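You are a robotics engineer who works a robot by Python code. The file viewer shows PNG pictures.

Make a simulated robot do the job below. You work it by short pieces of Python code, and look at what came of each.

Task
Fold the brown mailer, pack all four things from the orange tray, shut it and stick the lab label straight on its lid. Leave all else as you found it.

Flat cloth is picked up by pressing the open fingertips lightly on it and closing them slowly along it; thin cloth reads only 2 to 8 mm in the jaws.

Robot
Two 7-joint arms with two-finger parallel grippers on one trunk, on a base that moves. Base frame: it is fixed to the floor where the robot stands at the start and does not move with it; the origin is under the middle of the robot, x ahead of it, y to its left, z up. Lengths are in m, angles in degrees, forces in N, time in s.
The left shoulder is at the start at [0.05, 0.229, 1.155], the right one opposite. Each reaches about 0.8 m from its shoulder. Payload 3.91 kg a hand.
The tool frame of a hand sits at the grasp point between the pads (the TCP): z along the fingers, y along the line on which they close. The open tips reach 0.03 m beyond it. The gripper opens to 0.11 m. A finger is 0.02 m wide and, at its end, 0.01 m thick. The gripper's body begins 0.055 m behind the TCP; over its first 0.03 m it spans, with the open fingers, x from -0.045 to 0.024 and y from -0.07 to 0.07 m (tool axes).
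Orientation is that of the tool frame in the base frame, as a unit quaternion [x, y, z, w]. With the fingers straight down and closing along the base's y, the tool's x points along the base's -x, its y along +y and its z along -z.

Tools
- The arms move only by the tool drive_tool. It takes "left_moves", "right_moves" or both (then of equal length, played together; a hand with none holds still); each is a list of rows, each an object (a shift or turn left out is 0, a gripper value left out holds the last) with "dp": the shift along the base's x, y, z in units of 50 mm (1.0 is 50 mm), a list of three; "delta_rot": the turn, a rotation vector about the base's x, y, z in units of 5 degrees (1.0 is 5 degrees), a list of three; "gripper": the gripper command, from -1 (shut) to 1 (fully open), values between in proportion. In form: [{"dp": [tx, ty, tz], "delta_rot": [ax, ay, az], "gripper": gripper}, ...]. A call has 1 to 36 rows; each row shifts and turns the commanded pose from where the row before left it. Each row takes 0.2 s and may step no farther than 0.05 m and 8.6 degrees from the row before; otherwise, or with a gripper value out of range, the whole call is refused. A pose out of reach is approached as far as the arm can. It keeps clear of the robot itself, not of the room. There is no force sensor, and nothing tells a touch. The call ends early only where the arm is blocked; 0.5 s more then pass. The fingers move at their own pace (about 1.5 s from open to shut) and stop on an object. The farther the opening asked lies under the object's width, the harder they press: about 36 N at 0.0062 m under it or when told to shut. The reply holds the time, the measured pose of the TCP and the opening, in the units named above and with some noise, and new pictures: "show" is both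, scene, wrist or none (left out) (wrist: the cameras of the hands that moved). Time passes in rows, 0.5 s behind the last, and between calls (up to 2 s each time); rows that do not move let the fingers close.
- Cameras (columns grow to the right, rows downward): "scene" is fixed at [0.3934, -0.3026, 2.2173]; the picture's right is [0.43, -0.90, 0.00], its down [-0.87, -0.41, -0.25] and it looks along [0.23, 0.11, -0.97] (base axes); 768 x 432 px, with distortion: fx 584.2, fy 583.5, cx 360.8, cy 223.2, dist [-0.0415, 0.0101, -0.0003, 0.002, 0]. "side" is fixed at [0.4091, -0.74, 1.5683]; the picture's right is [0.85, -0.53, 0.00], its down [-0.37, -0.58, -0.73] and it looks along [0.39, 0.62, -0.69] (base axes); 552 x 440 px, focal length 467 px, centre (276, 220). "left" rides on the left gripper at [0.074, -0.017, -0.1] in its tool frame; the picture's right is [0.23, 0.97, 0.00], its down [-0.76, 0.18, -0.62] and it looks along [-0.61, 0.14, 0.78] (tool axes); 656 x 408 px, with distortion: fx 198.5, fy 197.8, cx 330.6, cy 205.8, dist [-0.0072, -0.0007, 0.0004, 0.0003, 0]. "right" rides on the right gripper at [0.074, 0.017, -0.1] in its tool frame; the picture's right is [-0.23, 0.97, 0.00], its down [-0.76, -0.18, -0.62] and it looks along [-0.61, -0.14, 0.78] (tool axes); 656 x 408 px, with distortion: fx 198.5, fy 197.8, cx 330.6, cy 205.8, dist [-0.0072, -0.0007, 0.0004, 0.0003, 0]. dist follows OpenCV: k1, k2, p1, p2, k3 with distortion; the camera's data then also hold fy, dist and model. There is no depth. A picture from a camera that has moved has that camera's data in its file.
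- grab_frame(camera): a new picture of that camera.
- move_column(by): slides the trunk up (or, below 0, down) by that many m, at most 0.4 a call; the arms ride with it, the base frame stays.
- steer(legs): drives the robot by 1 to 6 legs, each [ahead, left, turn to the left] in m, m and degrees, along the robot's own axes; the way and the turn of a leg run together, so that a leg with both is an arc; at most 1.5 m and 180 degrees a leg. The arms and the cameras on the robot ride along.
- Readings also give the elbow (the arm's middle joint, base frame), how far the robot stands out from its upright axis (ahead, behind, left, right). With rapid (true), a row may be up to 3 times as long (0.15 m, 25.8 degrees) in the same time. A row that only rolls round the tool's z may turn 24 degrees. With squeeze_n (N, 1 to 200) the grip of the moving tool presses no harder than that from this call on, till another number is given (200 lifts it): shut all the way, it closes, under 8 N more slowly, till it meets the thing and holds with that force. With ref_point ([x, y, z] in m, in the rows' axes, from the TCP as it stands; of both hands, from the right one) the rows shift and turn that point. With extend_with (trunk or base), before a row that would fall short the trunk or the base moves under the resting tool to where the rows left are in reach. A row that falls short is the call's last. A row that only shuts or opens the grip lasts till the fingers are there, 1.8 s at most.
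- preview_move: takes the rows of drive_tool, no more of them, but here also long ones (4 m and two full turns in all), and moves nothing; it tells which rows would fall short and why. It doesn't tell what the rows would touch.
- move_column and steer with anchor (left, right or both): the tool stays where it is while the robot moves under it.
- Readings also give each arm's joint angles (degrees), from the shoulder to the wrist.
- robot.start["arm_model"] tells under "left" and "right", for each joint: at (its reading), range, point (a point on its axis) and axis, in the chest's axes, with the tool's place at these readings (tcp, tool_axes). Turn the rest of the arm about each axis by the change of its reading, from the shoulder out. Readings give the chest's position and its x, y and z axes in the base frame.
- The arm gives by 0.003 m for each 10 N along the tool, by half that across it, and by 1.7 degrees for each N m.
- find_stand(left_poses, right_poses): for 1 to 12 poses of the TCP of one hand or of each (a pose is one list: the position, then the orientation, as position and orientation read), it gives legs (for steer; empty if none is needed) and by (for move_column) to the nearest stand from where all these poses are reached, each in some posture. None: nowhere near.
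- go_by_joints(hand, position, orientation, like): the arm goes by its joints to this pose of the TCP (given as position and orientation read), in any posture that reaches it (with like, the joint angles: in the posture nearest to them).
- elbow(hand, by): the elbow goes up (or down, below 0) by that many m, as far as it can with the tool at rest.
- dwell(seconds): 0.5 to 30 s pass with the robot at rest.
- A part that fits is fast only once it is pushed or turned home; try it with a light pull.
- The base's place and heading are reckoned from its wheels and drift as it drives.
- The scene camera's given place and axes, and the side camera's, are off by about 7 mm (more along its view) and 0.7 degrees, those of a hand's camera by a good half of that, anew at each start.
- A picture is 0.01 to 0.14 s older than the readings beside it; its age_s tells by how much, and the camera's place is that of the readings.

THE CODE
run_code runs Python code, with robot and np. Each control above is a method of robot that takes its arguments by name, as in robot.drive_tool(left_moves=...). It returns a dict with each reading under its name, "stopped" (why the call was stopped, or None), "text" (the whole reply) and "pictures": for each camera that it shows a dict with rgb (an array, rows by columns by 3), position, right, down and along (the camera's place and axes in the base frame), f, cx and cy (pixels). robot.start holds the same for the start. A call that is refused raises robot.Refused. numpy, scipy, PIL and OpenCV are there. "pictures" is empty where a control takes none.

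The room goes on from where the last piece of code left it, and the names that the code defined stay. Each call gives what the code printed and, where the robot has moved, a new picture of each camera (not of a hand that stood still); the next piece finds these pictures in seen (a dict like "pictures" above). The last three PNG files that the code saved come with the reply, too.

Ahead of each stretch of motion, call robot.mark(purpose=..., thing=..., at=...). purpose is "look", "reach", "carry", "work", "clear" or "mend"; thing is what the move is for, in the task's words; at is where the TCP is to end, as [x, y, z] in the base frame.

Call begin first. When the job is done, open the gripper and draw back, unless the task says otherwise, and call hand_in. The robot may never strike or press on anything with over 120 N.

Request:
begin()

```text
The code runs in /workdir/runs/start0.
time_s: 0.0
left_position: [0.4659, 0.1625, 1.0093]
left_orientation: [0.0, 1.0, 0.001, 0.0]
left_grip_width: 0.11
left_joint angles: [71.5, 34.1, -57.1, 100.0, 77.7, -113.9, 58.9]
left_elbow: [0.3049, 0.3896, 1.0813]
right_position: [0.3731, -0.2626, 1.0787]
right_orientation: [0.0, 1.0, 0.0, 0.0]
right_grip_width: 0.1099
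right_joint angles: [-22.5, 133.4, 29.2, 119.0, -54.4, 71.7, -137.2]
right_elbow: [0.149, -0.4473, 1.3523]
trunk travel left (down, up): [-0.375, 0.128]
robot x, y, heading: [-0.0018, -0.0027, 0.1]
stands out: [0.512, 0.295, 0.461, 0.522]
chest position: [-0.0006, 0.0003, 1.1556]
chest axes: [[1.0, 0.0, 0.0], [0.0, 1.0, 0.0], [0.0, 0.0, 1.0]]
at 0 s; pictures: scene, right, left, side
```

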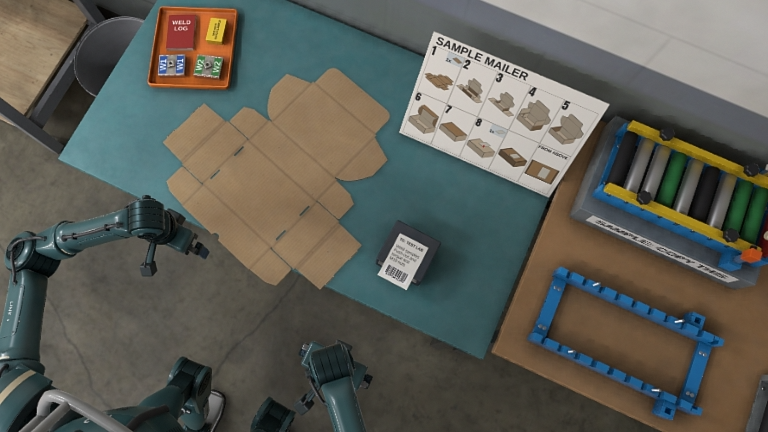

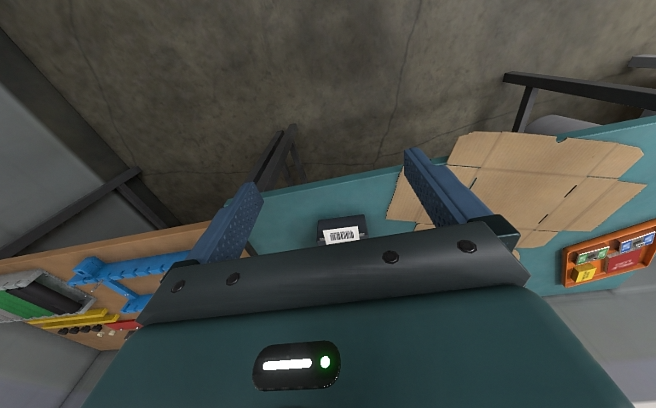

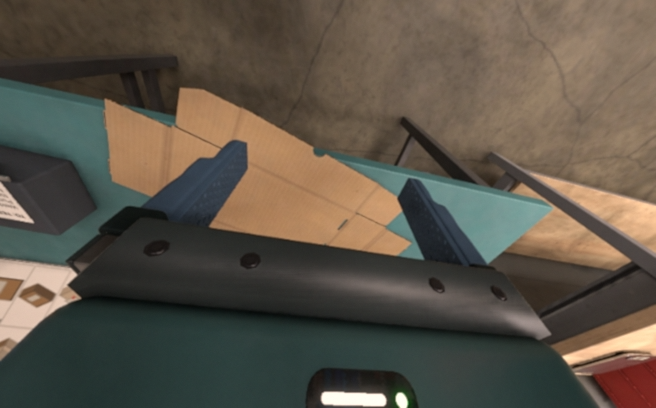

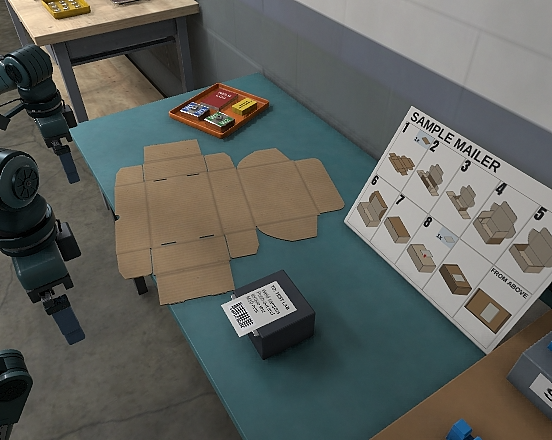

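```python
import cv2, json, os
from PIL import Image
print(os.getcwd())
print({k:(v if k not in('pictures','arm_model','text') else None) for k,v in robot.start.items()})
print(robot.start['arm_model'])
P=robot.start['pictures']
for k,v in P.items():
    print(k,{a:b for a,b in v.items() if a!='rgb'})
def up(img,box,s,name):
    x0,y0,x1,y1=box
    im=cv2.resize(img[y0:y1,x0:x1],None,fx=s,fy=s,interpolation=cv2.INTER_CUBIC)
    Image.fromarray(im).save(name)
up(P['scene']['rgb'],(390,20,620,210),6,'a.png')
up(P['side']['rgb'],(335,95,552,365),5,'b.png')
up(P['scene']['rgb'],(140,0,460,310),4,'c.png')
```

```text
/workdir/runs/start0
{'stopped': None, 'text': None, 'time_s': 0.0, 'left_position': [0.4659, 0.1625, 1.0093], 'left_orientation': [0.0, 1.0, 0.001, 0.0], 'left_grip_width': 0.11, 'left_joint angles': [71.5, 34.1, -57.1, 100.0, 77.7, -113.9, 58.9], 'left_elbow': [0.3049, 0.3896, 1.0813], 'right_position': [0.3731, -0.2626, 1.0787], 'right_orientation': [0.0, 1.0, 0.0, 0.0], 'right_grip_width': 0.1099, 'right_joint angles': [-22.5, 133.4, 29.2, 119.0, -54.4, 71.7, -137.2], 'right_elbow': [0.149, -0.4473, 1.3523], 'trunk travel left (down, up)': [-0.375, 0.128], 'robot x, y, heading': [-0.0018, -0.0027, 0.1], 'stands out': [0.512, 0.295, 0.461, 0.522], 'chest position': [-0.0006, 0.0003, 1.1556], 'chest axes': [[1.0, 0.0, 0.0], [0.0, 1.0, 0.0], [0.0, 0.0, 1.0]], 'pictures': None, 'arm_model': None}
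{'left': {'at': [71.52, 34.11, -57.13, 100.03, 77.74, -113.93, 58.9], 'range': [[-66.0, 170.0], [-23.0, 147.0], [-147.0, 147.0], [2.0, 144.0], [-164.0, 164.0], [-115.0, 115.0], [-172.0, 172.0]], 'point': [[0.05, 0.1646, 0.0], [0.05, 0.229, 0.0], [0.123, 0.2812, -0.0244], [0.3058, 0.3889, -0.074], [0.3688, 0.3224, -0.039], [0.4652, 0.1628, 0.0437], [0.4652, 0.1628, -0.0113]], 'axis': [[0.0, -1.0, 0.0], [0.3169, 0.0, 0.9484], [-0.7853, -0.5608, 0.2624], [0.0225, -0.4494, -0.893], [-0.4726, 0.7824, -0.4056], [-0.8562, -0.5167, 0.0007], [0.0006, 0.0003, 1.0]], 'slides': [False, False, False, False, False, False, False], 'tcp': [0.4651, 0.1628, -0.1463], 'tool_axes': [[-1.0, -0.0003, 0.0006], [-0.0003, 1.0, -0.0003], [-0.0006, -0.0003, -1.0]]}, 'right': {'at': [-22.5, 133.4, 29.21, 118.99, -54.44, 71.73, -137.21], 'range': [[-66.0, 170.0], [-23.0, 147.0], [-147.0, 147.0], [2.0, 144.0], [-164.0, 164.0], [-115.0, 115.0], [-172.0, 172.0]], 'point': [[0.05, -0.1646, 0.0], [0.05, -0.229, 0.0], [0.0745, -0.2966, 0.059], [0.1504, -0.4475, 0.1966], [0.231, -0.3951, 0.1776], [0.3731, -0.2634, 0.1137], [0.3731, -0.2634, 0.0587]], 'axis': [[0.0, -1.0, 0.0], [-0.9239, 0.0, 0.3828], [0.263, -0.7266, 0.6347], [-0.208, 0.5997, 0.7727], [0.6966, 0.6454, -0.3134], [-0.6795, 0.7336, 0.0004], [-0.0001, 0.0004, -1.0]], 'slides': [False, False, False, False, False, False, False], 'tcp': [0.3731, -0.2633, -0.0763], 'tool_axes': [[-1.0, -0.0003, 0.0001], [-0.0003, 1.0, 0.0004], [-0.0001, 0.0004, -1.0]]}}
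scene {'position': array([ 0.3934, -0.3026,  2.2173]), 'right': array([ 0.4285, -0.9036,  0.    ]), 'down': array([-0.8744, -0.4147, -0.252 ]), 'along': array([ 0.2277,  0.108 , -0.9677]), 'f': 584.2, 'cx': 360.8, 'cy': 223.2, 'fy': 583.5, 'dist': array([-0.0415,  0.0101, -0.0003,  0.002 ,  0.    ]), 'model': 'radial', 'age_s': 0.139}
right {'position': array([ 0.3001, -0.2463,  1.1793]), 'right': array([ 2.270e-01,  9.739e-01, -8.000e-04]), 'down': array([ 0.7618, -0.1771,  0.623 ]), 'along': array([ 0.6067, -0.1419, -0.7822]), 'f': 198.5, 'cx': 330.6, 'cy': 205.8, 'fy': 197.8, 'dist': array([-0.0072, -0.0007,  0.0004,  0.0003,  0.    ]), 'model': 'radial', 'age_s': 0.134}
left {'position': array([0.3918, 0.1439, 1.1109]), 'right': array([-0.2268,  0.974 ,  0.    ]), 'down': array([0.7632, 0.1777, 0.6212]), 'along': array([ 0.605 ,  0.1409, -0.7837]), 'f': 198.5, 'cx': 330.6, 'cy': 205.8, 'fy': 197.8, 'dist': array([-0.0072, -0.0007,  0.0004,  0.0003,  0.    ]), 'model': 'radial', 'age_s': 0.123}
side {'position': array([ 0.4091, -0.74  ,  1.5683]), 'right': array([ 0.8462, -0.5329,  0.    ]), 'down': array([-0.3651, -0.5797, -0.7285]), 'along': array([ 0.3882,  0.6164, -0.685 ]), 'f': 466.6, 'cx': 276.0, 'cy': 220.0, 'age_s': 0.118}
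at 0 s; pictures: a.png, b.png, c.png
```

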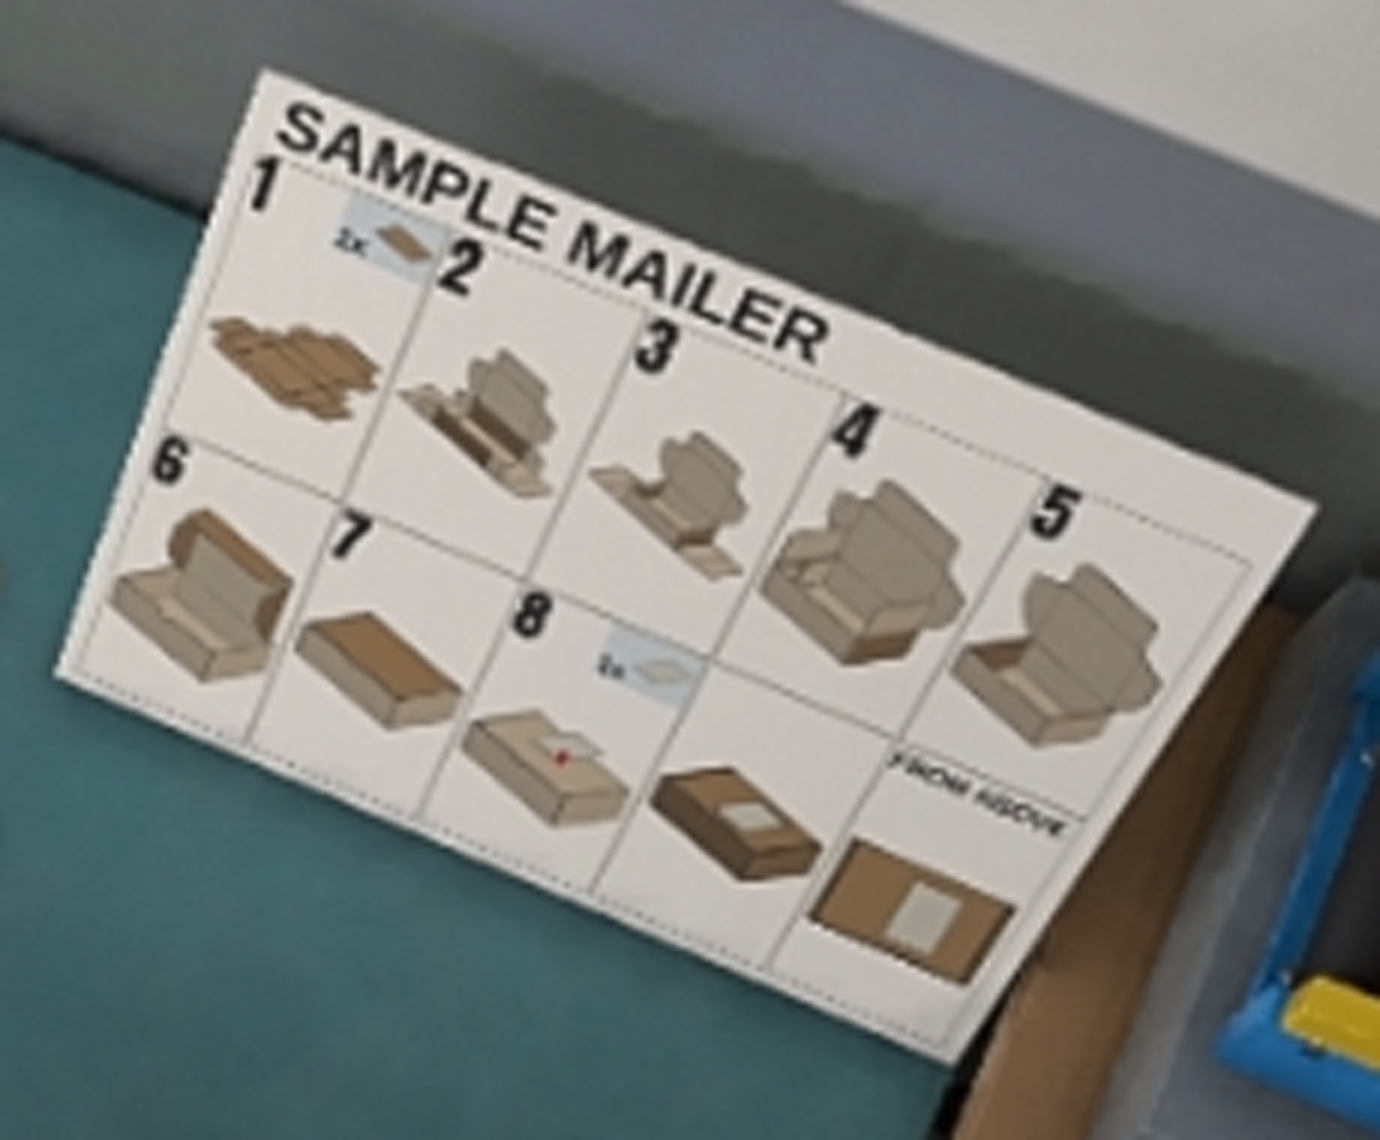

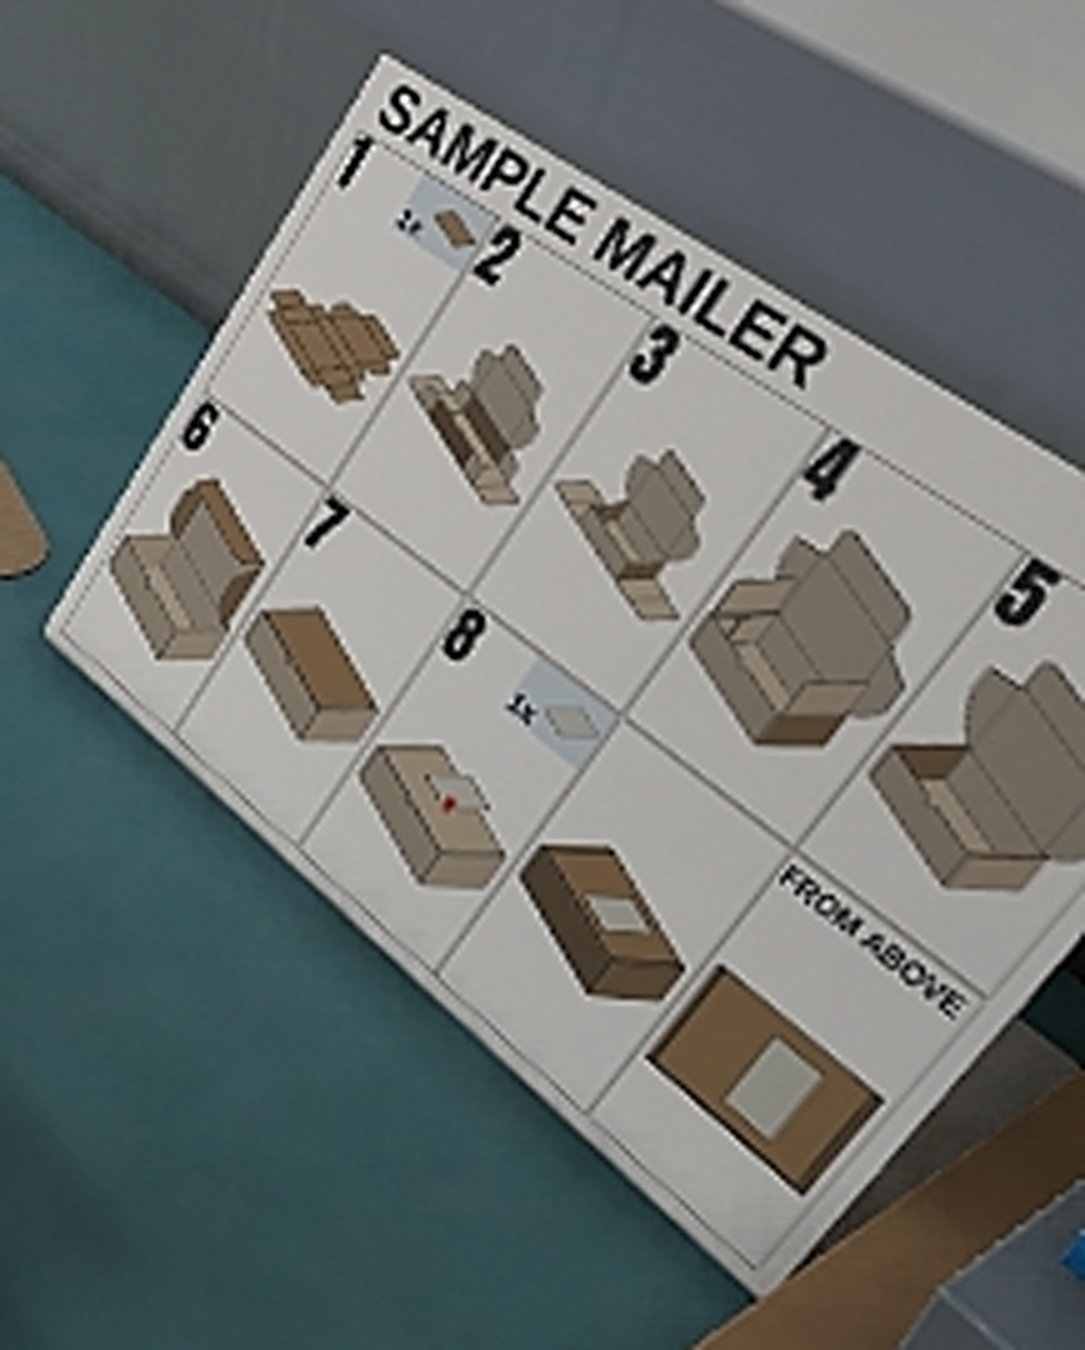

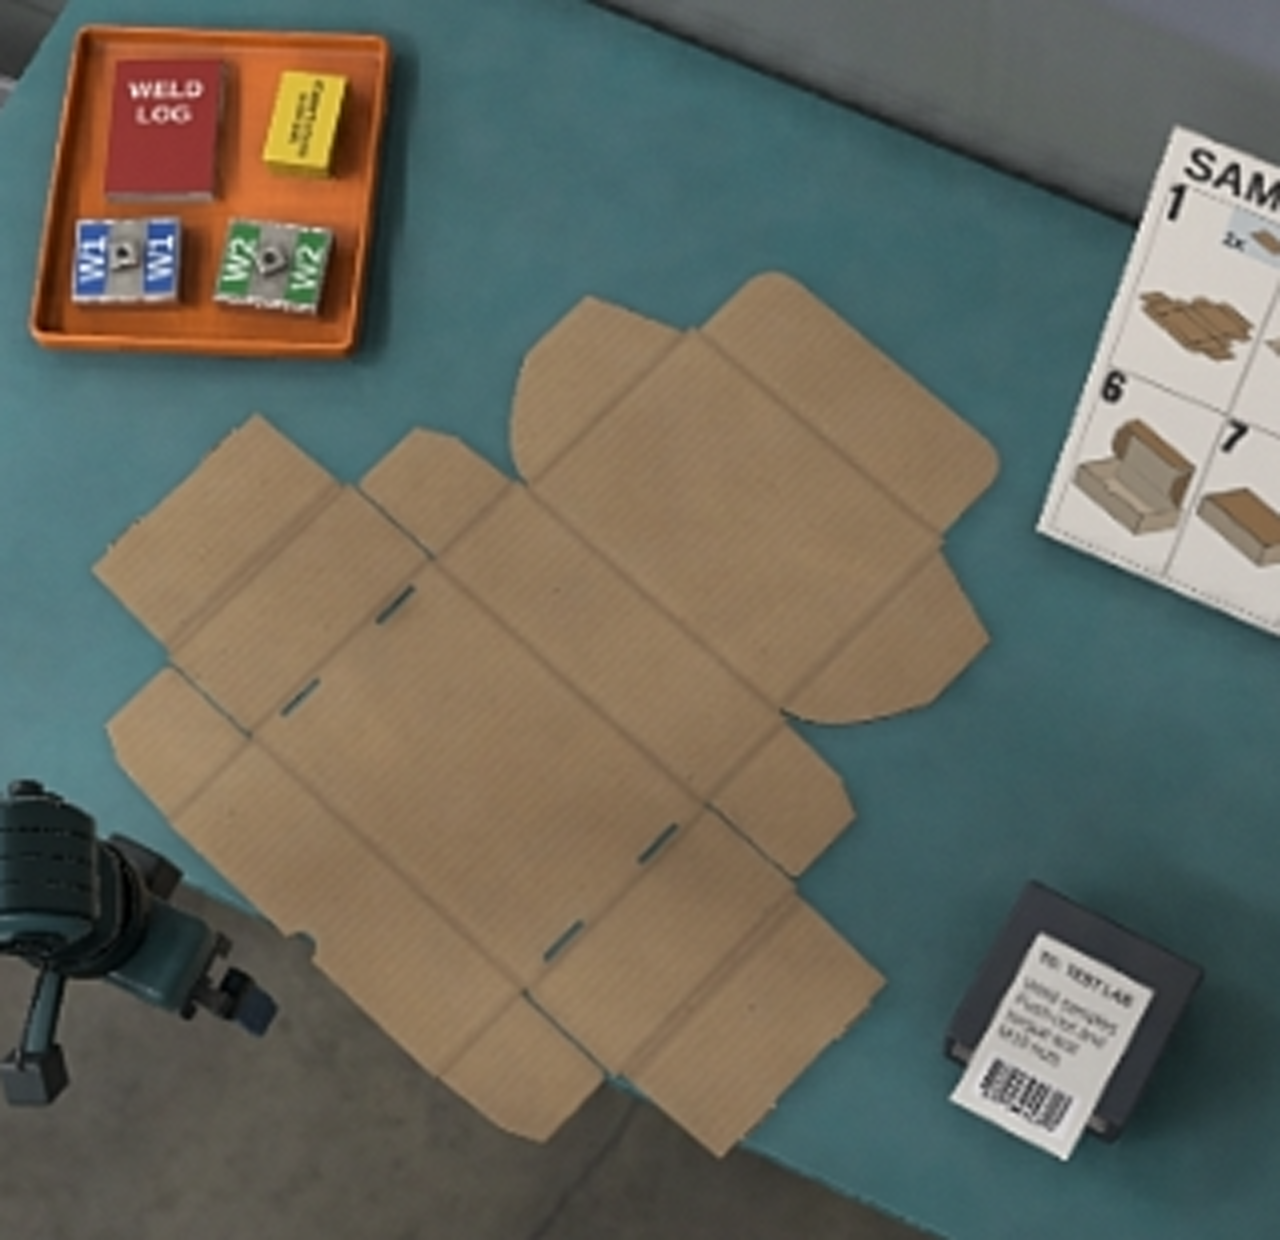

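```python
def avg(cam,n=8):
    fs=[robot.grab_frame(camera=cam) for i in range(n)]
    ps=[f['pictures'][cam] for f in fs]
    d=dict(ps[-1]); d['rgb']=np.mean([p['rgb'].astype(float) for p in ps],0).round().astype(np.uint8)
    return d
r=robot.grab_frame(camera='scene'); print(r['text'])
S0=avg('scene'); D0=avg('side')
print(np.abs(S0['rgb'].astype(float)-P['scene']['rgb']).mean())
up(D0['rgb'],(100,70,360,370),5,'a.png')
up(S0['rgb'],(150,55,400,300),5,'b.png')
up(P['left']['rgb'],(0,60,460,280),3,'c.png')
```

```text
taken
0.6100873279963992
at 0 s; pictures: a.png, b.png, c.png
```

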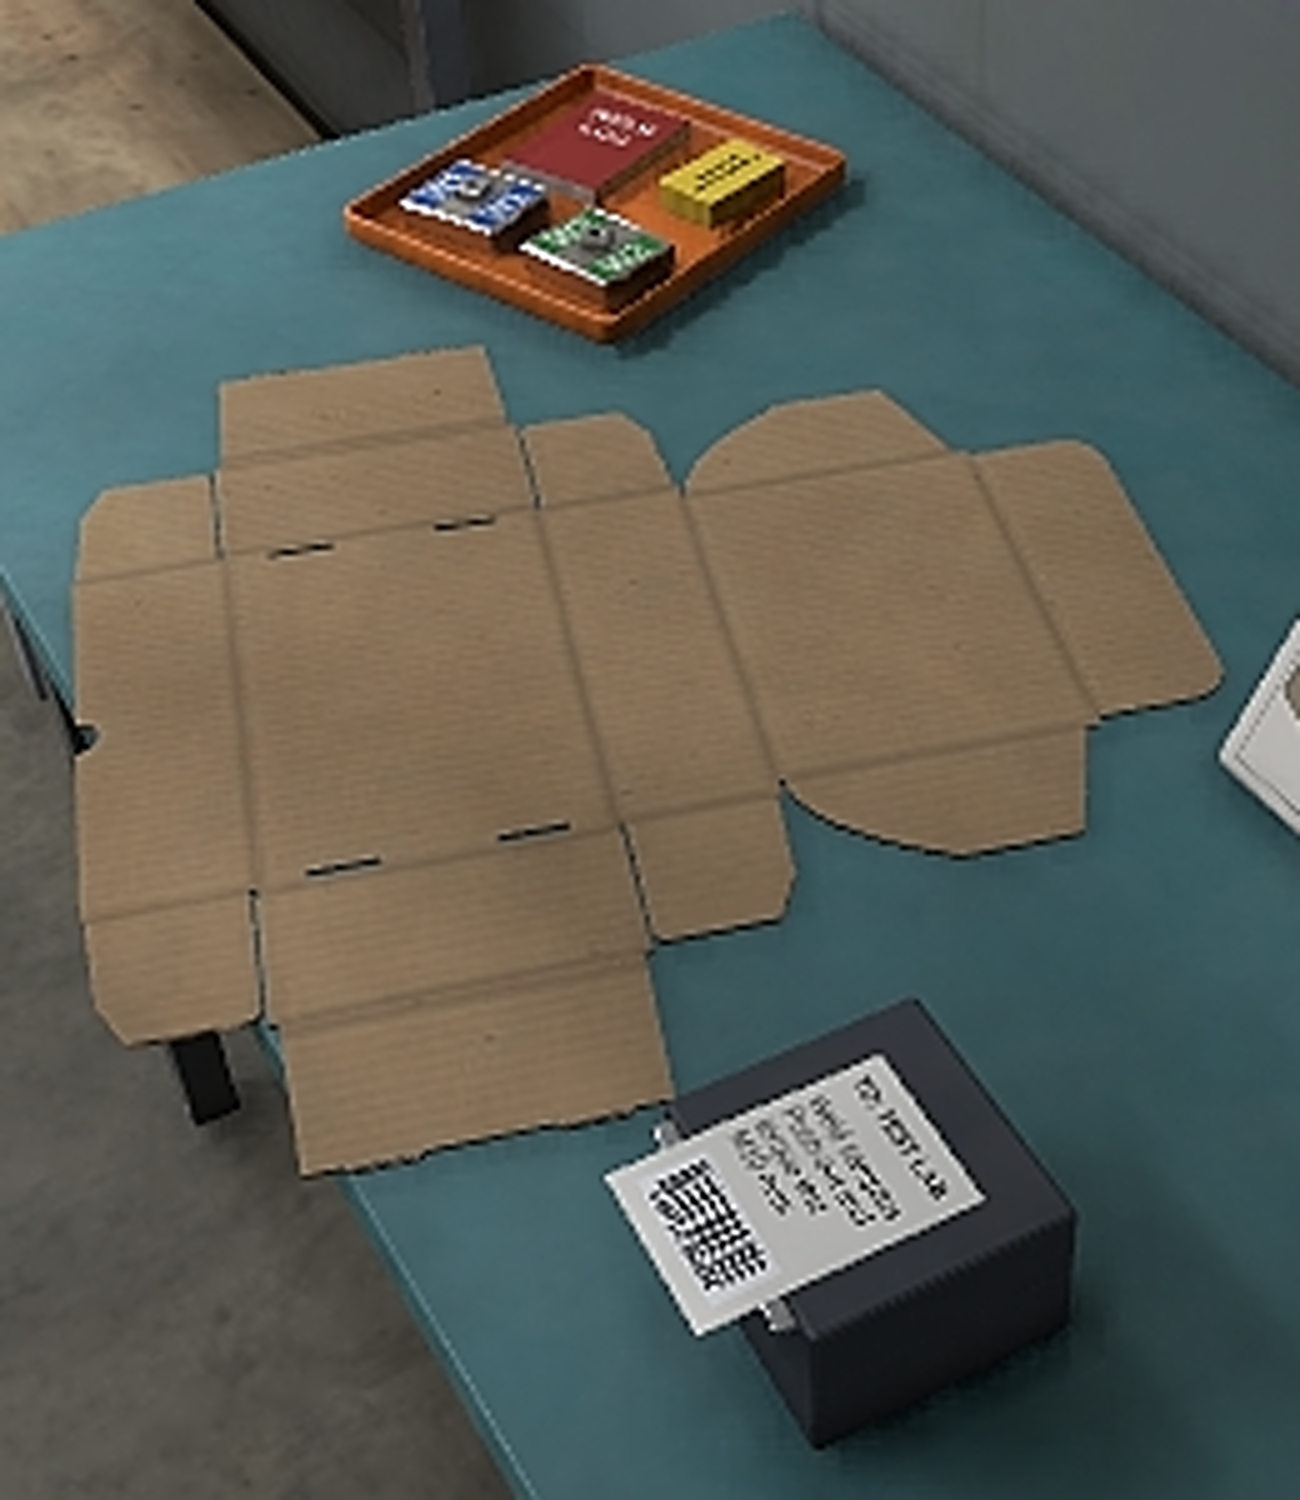

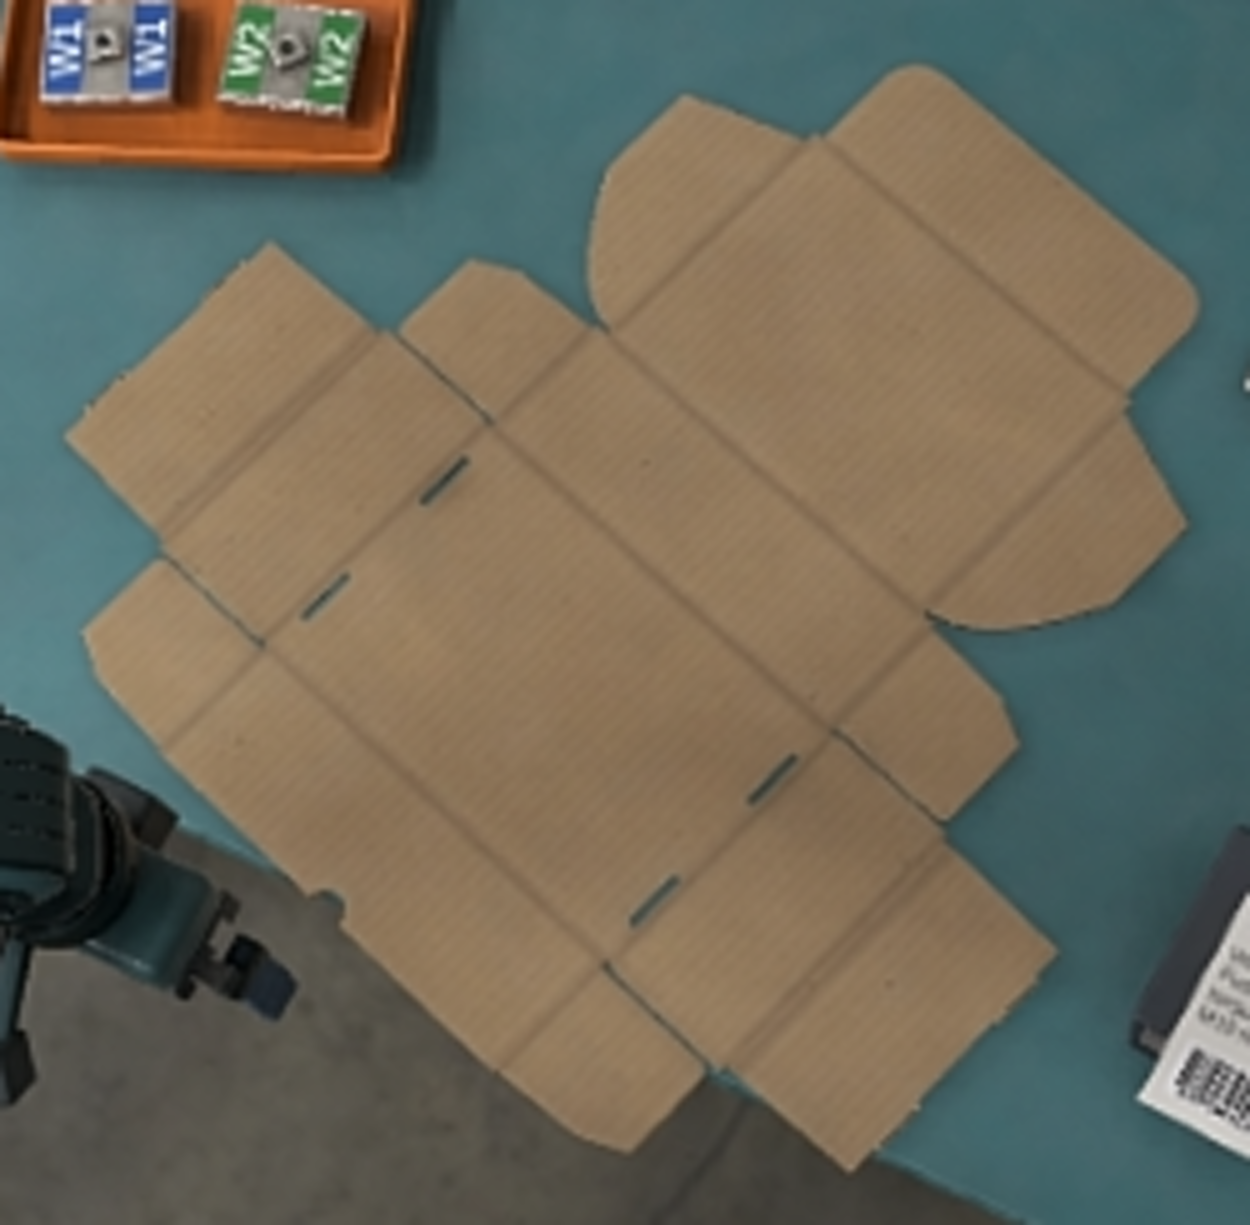

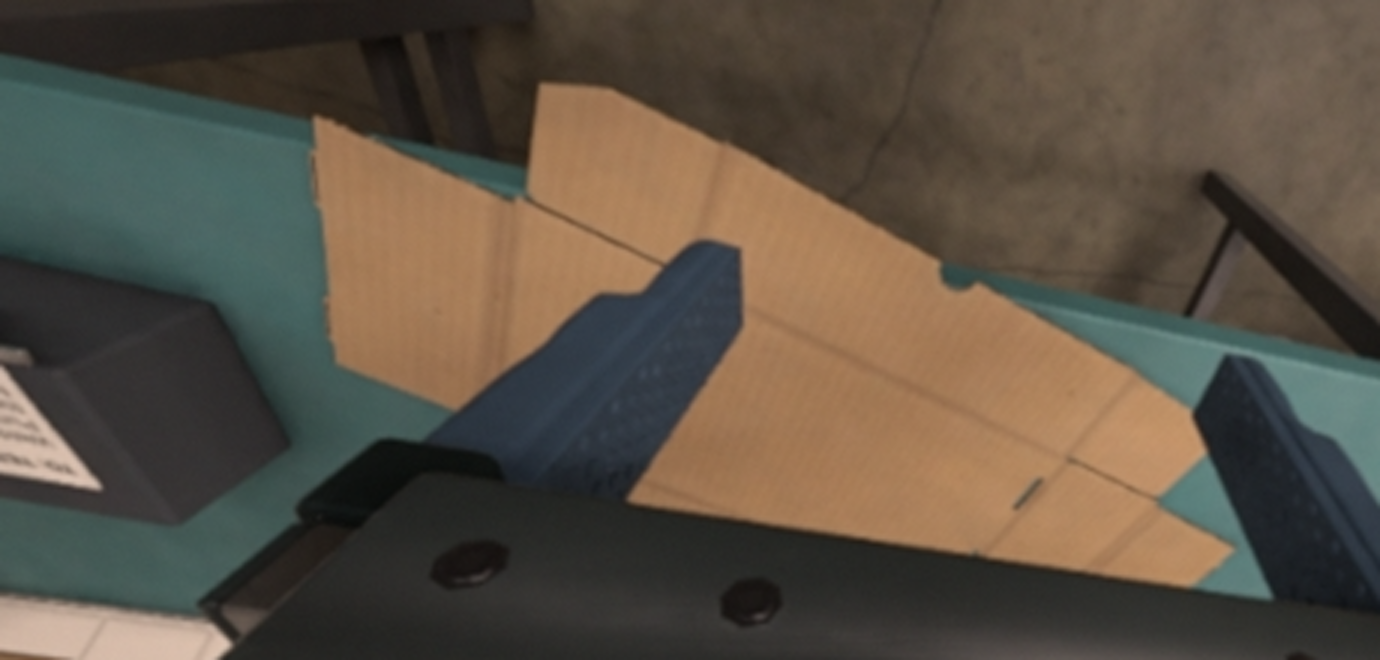

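```python
R0=avg('right'); L0=avg('left')
up(R0['rgb'],(370,110,656,300),5,'a.png')
up(R0['rgb'],(230,100,440,270),6,'b.png')
up(S0['rgb'],(360,200,520,370),7,'c.png')
```

```text
at 0 s; pictures: a.png, b.png, c.png
```

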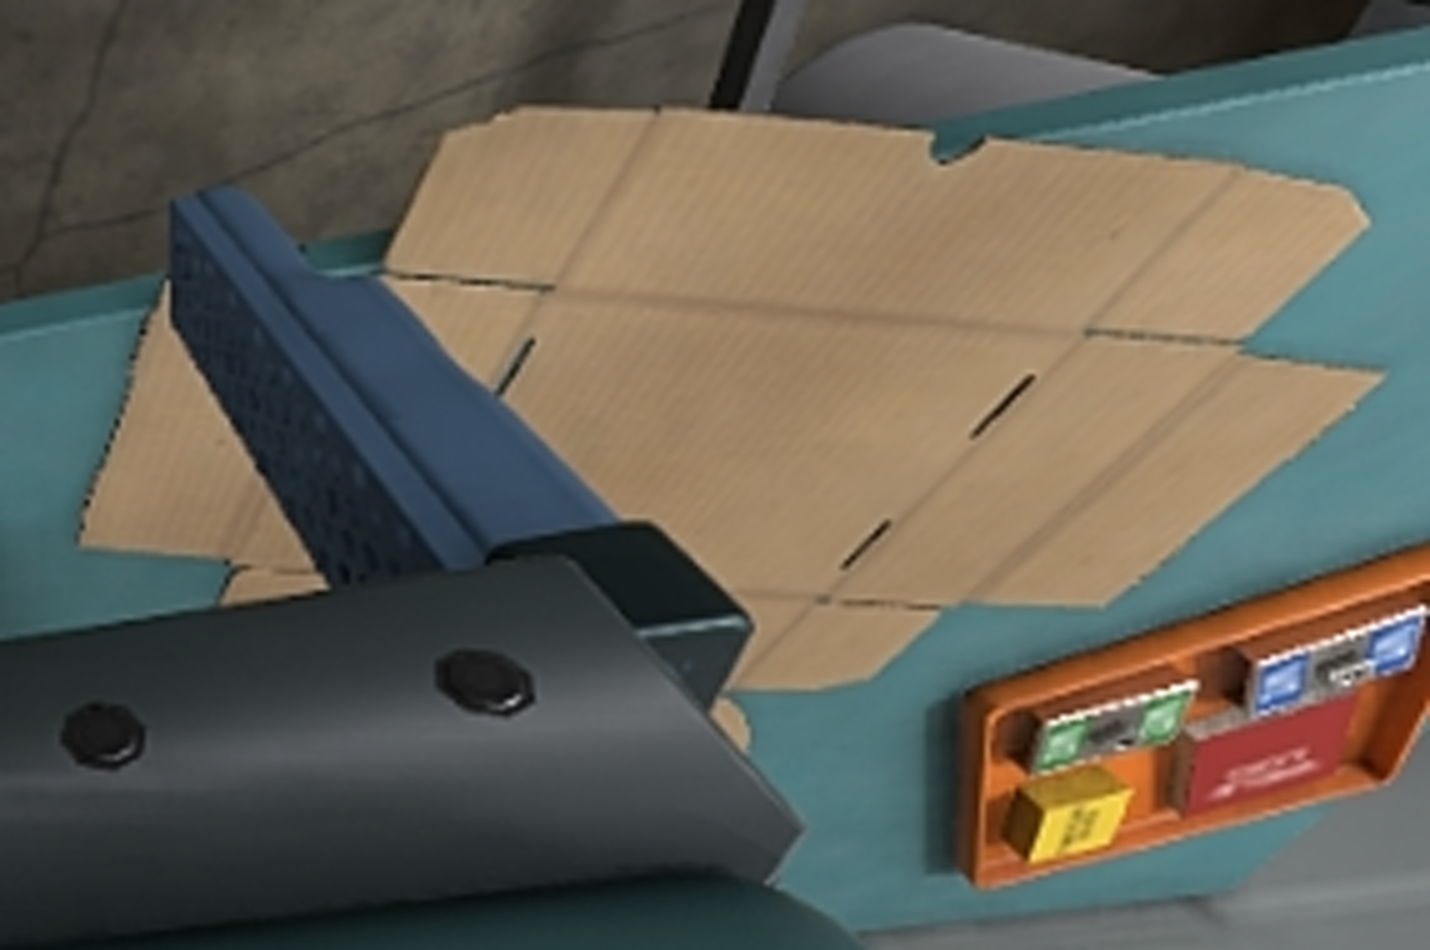

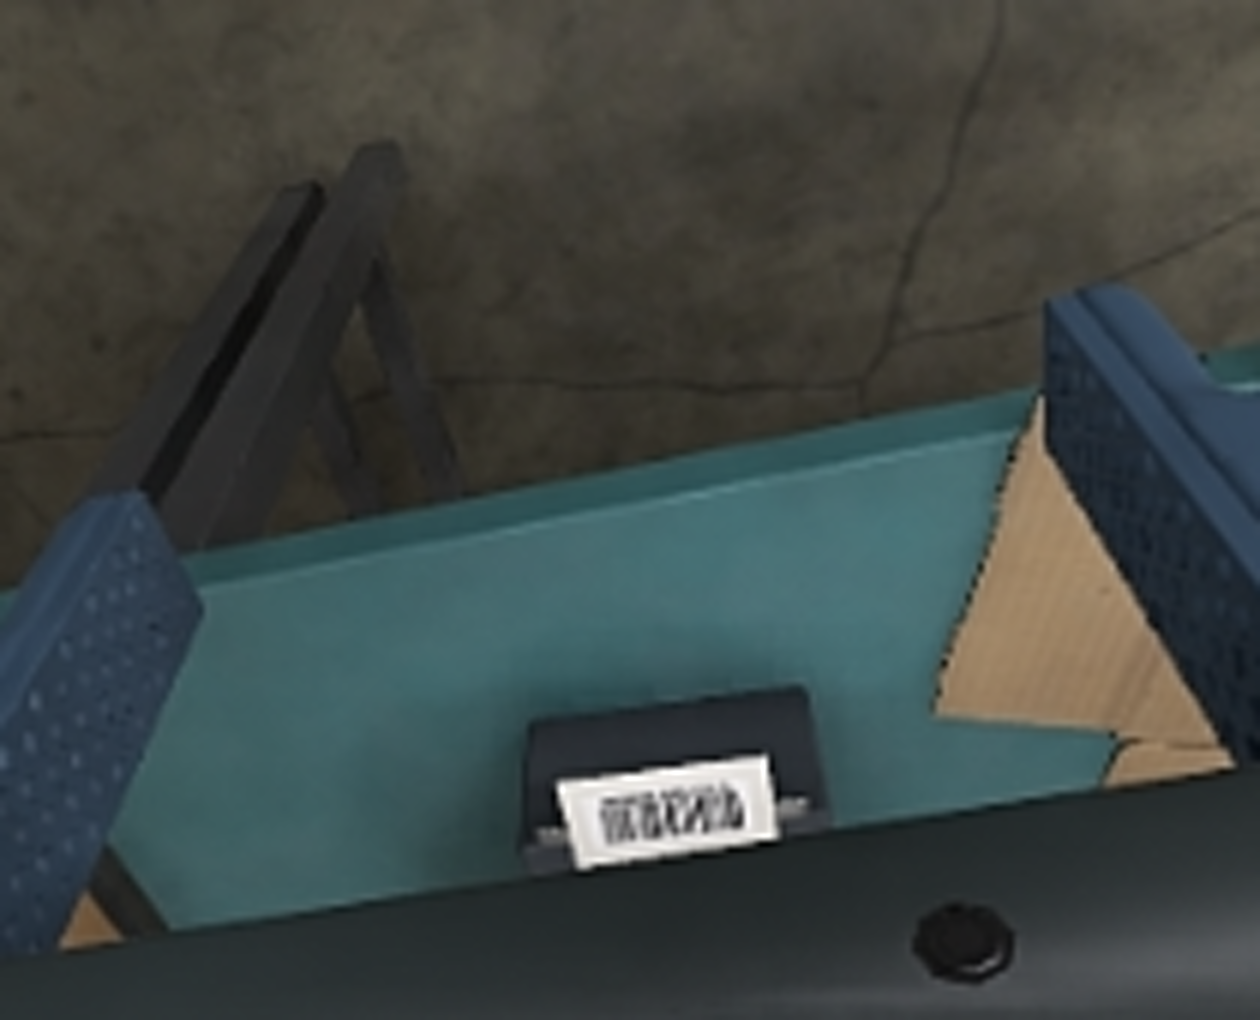

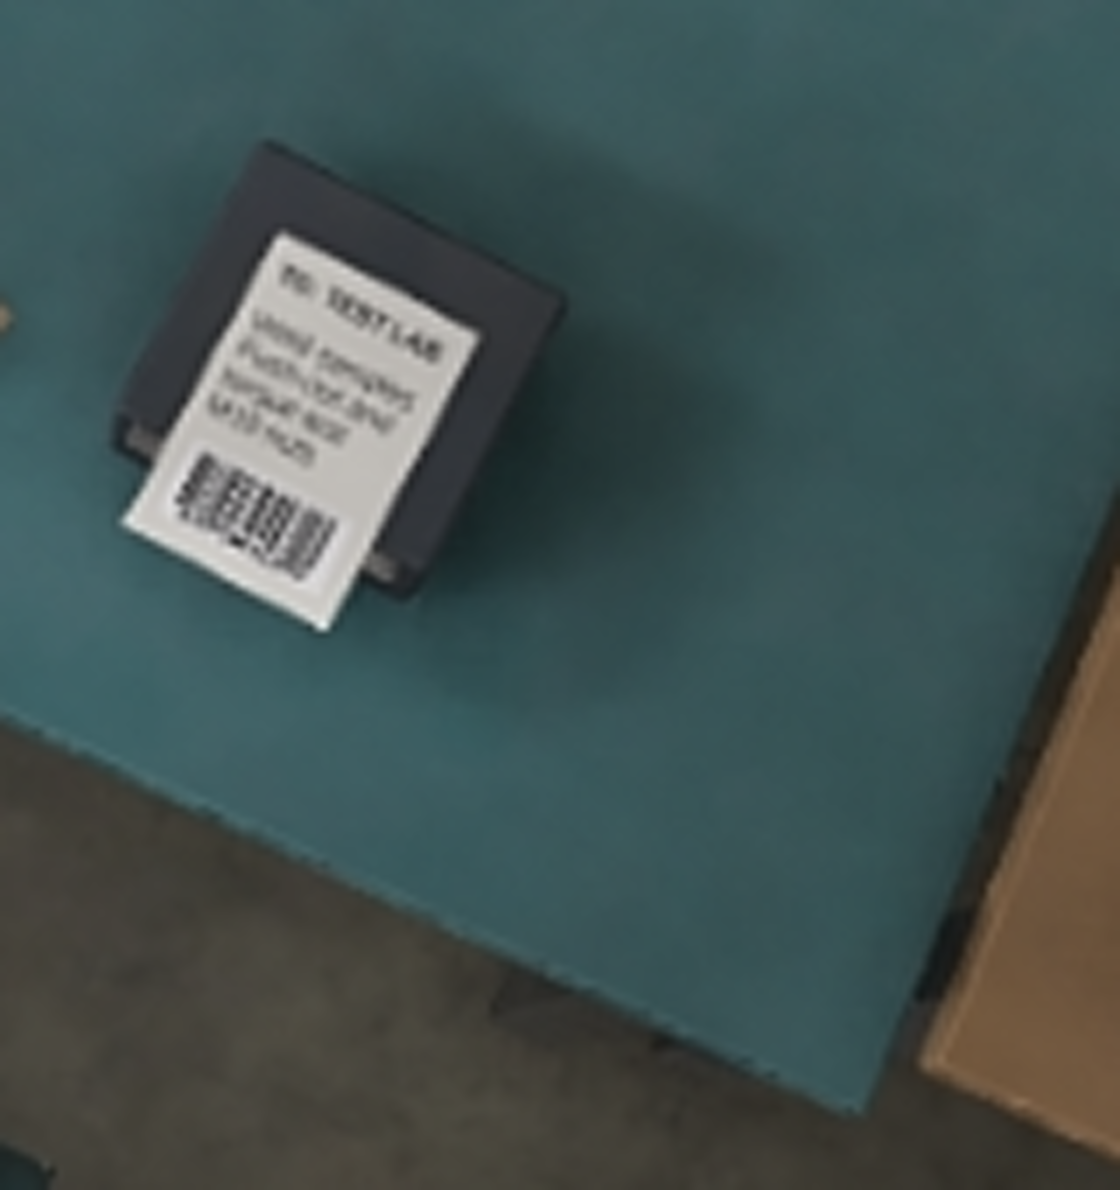

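```python
from scipy.spatial.transform import Rotation as Rot
from scipy.optimize import least_squares
def camR(c): 
    M=np.array([c['right'],c['down'],c['along']],float).T
    U,_,Vt=np.linalg.svd(M); return U@Vt
def proj(c,X,corr=None):
    R=camR(c); p=np.array(c['position'],float)
    if corr is not None:
        p=p+R@corr[:3]; R=R@Rot.from_rotvec(corr[3:6]).as_matrix()
    Y=(np.atleast_2d(X)-p)@R
    x=Y[:,0]/Y[:,2]; y=Y[:,1]/Y[:,2]
    if 'dist' in c:
        k1,k2,p1,p2,k3=c['dist']; r2=x*x+y*y; g=1+k1*r2+k2*r2**2+k3*r2**3
        x,y=x*g+2*p1*x*y+p2*(r2+2*x*x), y*g+p1*(r2+2*y*y)+2*p2*x*y
    return np.stack([c['f']*x+c['cx'],c.get('fy',c['f'])*y+c['cy']],1)
def ray(c,uv,corr=None):
    R=camR(c); p=np.array(c['position'],float)
    if corr is not None:
        p=p+R@corr[:3]; R=R@Rot.from_rotvec(corr[3:6]).as_matrix()
    K=np.array([[c['f'],0,c['cx']],[0,c.get('fy',c['f']),c['cy']],[0,0,1]])
    n=cv2.undistortPoints(np.array([[uv]],float),K,np.array(c.get('dist',np.zeros(5)),float))[0,0]
    d=R@np.array([n[0],n[1],1]); return p,d/np.linalg.norm(d)
def E(o,s): return lambda X,Y:(o[0]+X/s,o[1]+Y/s)
sc=E((150,55),5); sd=E((100,70),5); lf=E((0,60),3); rt=E((370,110),5); rt2=E((230,100),6); sc2=E((360,200),7); sc3=E((140,0),4)
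obs={
'LiF':dict(scene=sc(65,436),side=sd(220,382),left=lf(1235,550),right=rt(1387,373)),
'LiB':dict(scene=sc(272,241),side=sd(484,345),right=rt(1104,606)),
'RiF':dict(scene=sc(850,1173),side=sd(302,1175),left=lf(314,116)),
'RiB':dict(scene=sc(1057,952),side=sd(674,1098),left=lf(336,361),right=rt(79,545)),
'FL':dict(scene=sc(263,645),side=sd(221,558),left=lf(1070,459),right=rt(1085,332)),
'BL':dict(scene=sc(494,424),side=sd(538,508),right=rt(818,600)),
'BR':dict(scene=sc(835,731),side=sd(622,824)),
'FR':dict(scene=sc(605,962),side=sd(253,890),right=rt(555,288)),
'flapR':dict(scene=sc(1187,524),side=sd(1085,830)),
'flapL':dict(scene=sc(686,95),side=sd(879,390)),
'sFL':dict(scene=sc(326,597),side=sd(301,551),left=lf(1028,494),right=rt(1003,406)),
'sBL':dict(scene=sc(444,481),side=sd(465,524),right=rt(866,545)),
'sBR':dict(scene=sc(773,780),side=sd(534,832)),
'sFR':dict(scene=sc(654,902),side=sd(343,867)),
'earFR':dict(scene=sc(630,1153),side=sd(128,1046),left=lf(540,83),right=rt(445,132)),
'earFL':dict(scene=sc(82,632),side=sd(102,491),right=rt(1370,222)),
'dot':dict(scene=sc(889,984),side=sd(488,1039),left=lf(439,311),right=rt(220,442)),
'lab1':dict(scene=sc2(281,231),side=sd(879,1053)),
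'lab2':dict(scene=sc2(481,331),side=sd(986,1198)),
'lab3':dict(scene=sc2(326,632),side=sd(699,1336),right=rt2(556,783)),
'lab4':dict(scene=sc2(121,522),side=sd(604,1177),right=rt2(768,754)),
'tabR':dict(scene=sc2(862,1116)),
}
del obs['tabR']
cams=dict(scene=S0,side=D0,left=L0,right=R0); names=list(cams)
def tri(o,corr=None,cams=cams):
    A=np.zeros((3,3));b=np.zeros(3)
    for k,uv in o.items():
        p,d=ray(cams[k],uv,None if corr is None else corr[k]); M=np.eye(3)-np.outer(d,d); A+=M;b+=M@p
    return np.linalg.solve(A,b)
keys=list(obs); X0=np.array([tri(obs[k]) for k in keys])
flat=[k for k in keys if not k.startswith('lab')]
def res(v):
    C={n:v[6*i:6*i+6] for i,n in enumerate(names)}; X=v[25:].reshape(-1,3); r=[]
    for i,k in enumerate(keys):
        for n,uv in obs[k].items(): r+=list((proj(cams[n],X[i],C[n])[0]-uv)/0.4)
        if k in flat: r.append((X[i,2]-v[24])/0.001)
    for n in names:
        s=1 if n in('scene','side') else .55
        r+=list(C[n][:3]/(np.array([.004,.004,.007])*s))+list(C[n][3:]/(np.radians(.45)*s))
    return np.array(r)
sol=least_squares(res,np.r_[np.zeros(24),0.75,X0.ravel()])
v=sol.x; CORR={n:v[6*i:6*i+6].copy() for i,n in enumerate(names)}
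cov=np.linalg.inv(sol.jac.T@sol.jac)
print('z',v[24],np.sqrt(cov[24,24]),'rms',np.sqrt(np.mean(sol.fun**2)))
for n in names: print(n,(CORR[n][:3]*1000).round(1),np.degrees(CORR[n][3:]).round(2))
PT=dict(zip(keys,v[25:].reshape(-1,3)))
for i,k in enumerate(keys): print(k,PT[k].round(4),X0[i].round(4))
print(np.sqrt(np.diag(cov)[25:28]))
```

```text
z 0.8099556592356231 0.0031649307205758137 rms 0.47512138619142963
scene [  1.1   3.  -11.2] [-0.67  0.17  0.36]
side [-3.6 -2.6  6.9] [-0.09  0.18  0.29]
left [-1.4 -0.2  6.7] [-0.06  0.17 -0.17]
right [ 0.4  0.3 -2.7] [ 0.25  0.25 -0.01]
LiF [0.6871 0.3999 0.8101] [0.6968 0.4135 0.8006]
LiB [0.8296 0.3554 0.8101] [0.8423 0.3712 0.7992]
RiF [ 0.5148 -0.1399  0.8101] [ 0.5183 -0.1375  0.8115]
RiB [ 0.6569 -0.1853  0.8103] [ 0.6612 -0.1842  0.8105]
FL [0.631  0.2509 0.8092] [0.6395 0.2606 0.7996]
BL [0.7874 0.1991 0.8101] [0.8002 0.2128 0.7988]
BR [ 0.7133 -0.0348  0.8101] [ 0.7279 -0.0158  0.7874]
FR [0.5567 0.017  0.8101] [0.5674 0.0288 0.7942]
flapR [ 0.8895 -0.1507  0.8097] [ 0.9128 -0.1303  0.78  ]
flapL [0.9981 0.1937 0.8099] [1.0167 0.2177 0.7916]
sFL [0.6671 0.2334 0.8099] [0.6759 0.2417 0.8018]
sBL [0.7487 0.2077 0.81  ] [0.7611 0.2218 0.798 ]
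sBR [ 0.6771 -0.0177  0.8101] [0.6905 0.0008 0.7883]
sFR [0.5953 0.0083 0.8102] [0.6061 0.0255 0.7904]
earFR [ 0.4784 -0.0379  0.8093] [ 0.482  -0.0368  0.8072]
earFL [0.5978 0.338  0.81  ] [0.6067 0.354  0.7974]
dot [ 0.6076 -0.1163  0.8098] [ 0.6117 -0.1154  0.8092]
lab1 [ 0.7087 -0.261   0.883 ] [ 0.7269 -0.2447  0.8541]
lab2 [ 0.706  -0.3359  0.8812] [ 0.726  -0.3209  0.8479]
lab3 [ 0.5922 -0.33    0.8809] [ 0.6021 -0.3263  0.8718]
lab4 [ 0.5963 -0.2537  0.8799] [ 0.6069 -0.2487  0.8694]
[0.00334717 0.00349972 0.00330066]
at 0 s; pictures: none, as the robot has not moved
```

```python
ZT=0.810
c0=np.mean([PT[k] for k in('FL','BL','BR','FR')],0)
ey=(PT['FL']+PT['BL']-PT['FR']-PT['BR']); ey[2]=0; ey/=np.linalg.norm(ey); ex=np.cross(ey,[0,0,1])
print(c0,np.degrees(np.arctan2(ex[1],ex[0])))
def ortho(c,corr,o,ex,ey,xr,yr,z,ppm=2000,grid=0.02):
    xs=np.arange(xr[1],xr[0],-1/ppm); ys=np.arange(yr[1],yr[0],-1/ppm)
    YY,XX=np.meshgrid(ys,xs)
    W=np.array([o[0],o[1],z])+XX[...,None]*ex+YY[...,None]*ey
    uv=proj(c,W.reshape(-1,3),corr).reshape(len(xs),len(ys),2).astype(np.float32)-0.5
    im=cv2.remap(c['rgb'],uv[...,0],uv[...,1],cv2.INTER_CUBIC)
    if grid:
        for x in np.arange(np.ceil(xr[0]/grid)*grid,xr[1],grid):
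            r=int(round((xr[1]-x)*ppm)); cv2.line(im,(0,r),(12,r),(255,255,0),1); cv2.putText(im,'%d'%round(x*1000),(14,r+4),0,0.4,(255,255,0),1)
        for y in np.arange(np.ceil(yr[0]/grid)*grid,yr[1],grid):
            r=int(round((yr[1]-y)*ppm)); cv2.line(im,(r,0),(r,12),(255,255,0),1); cv2.putText(im,'%d'%round(y*1000),(r-12,24),0,0.35,(255,255,0),1)
    return im
def save(im,n): Image.fromarray(im).save(n)
save(ortho(S0,CORR['scene'],c0,ex,ey,(-0.2,0.42),(-0.32,0.32),ZT),'a.png')
save(ortho(D0,CORR['side'],c0,ex,ey,(-0.2,0.42),(-0.32,0.32),ZT),'b.png')
save(ortho(S0,CORR['scene'],[0,0],np.array([1,0,0]),np.array([0,1,0]),(0.4,1.3),(-0.7,0.8),ZT,ppm=1000,grid=0.05),'c.png')
```

```text
[0.67208833 0.10805606 0.80988148] -17.597275326962542
at 0 s; pictures: a.png, b.png, c.png
```

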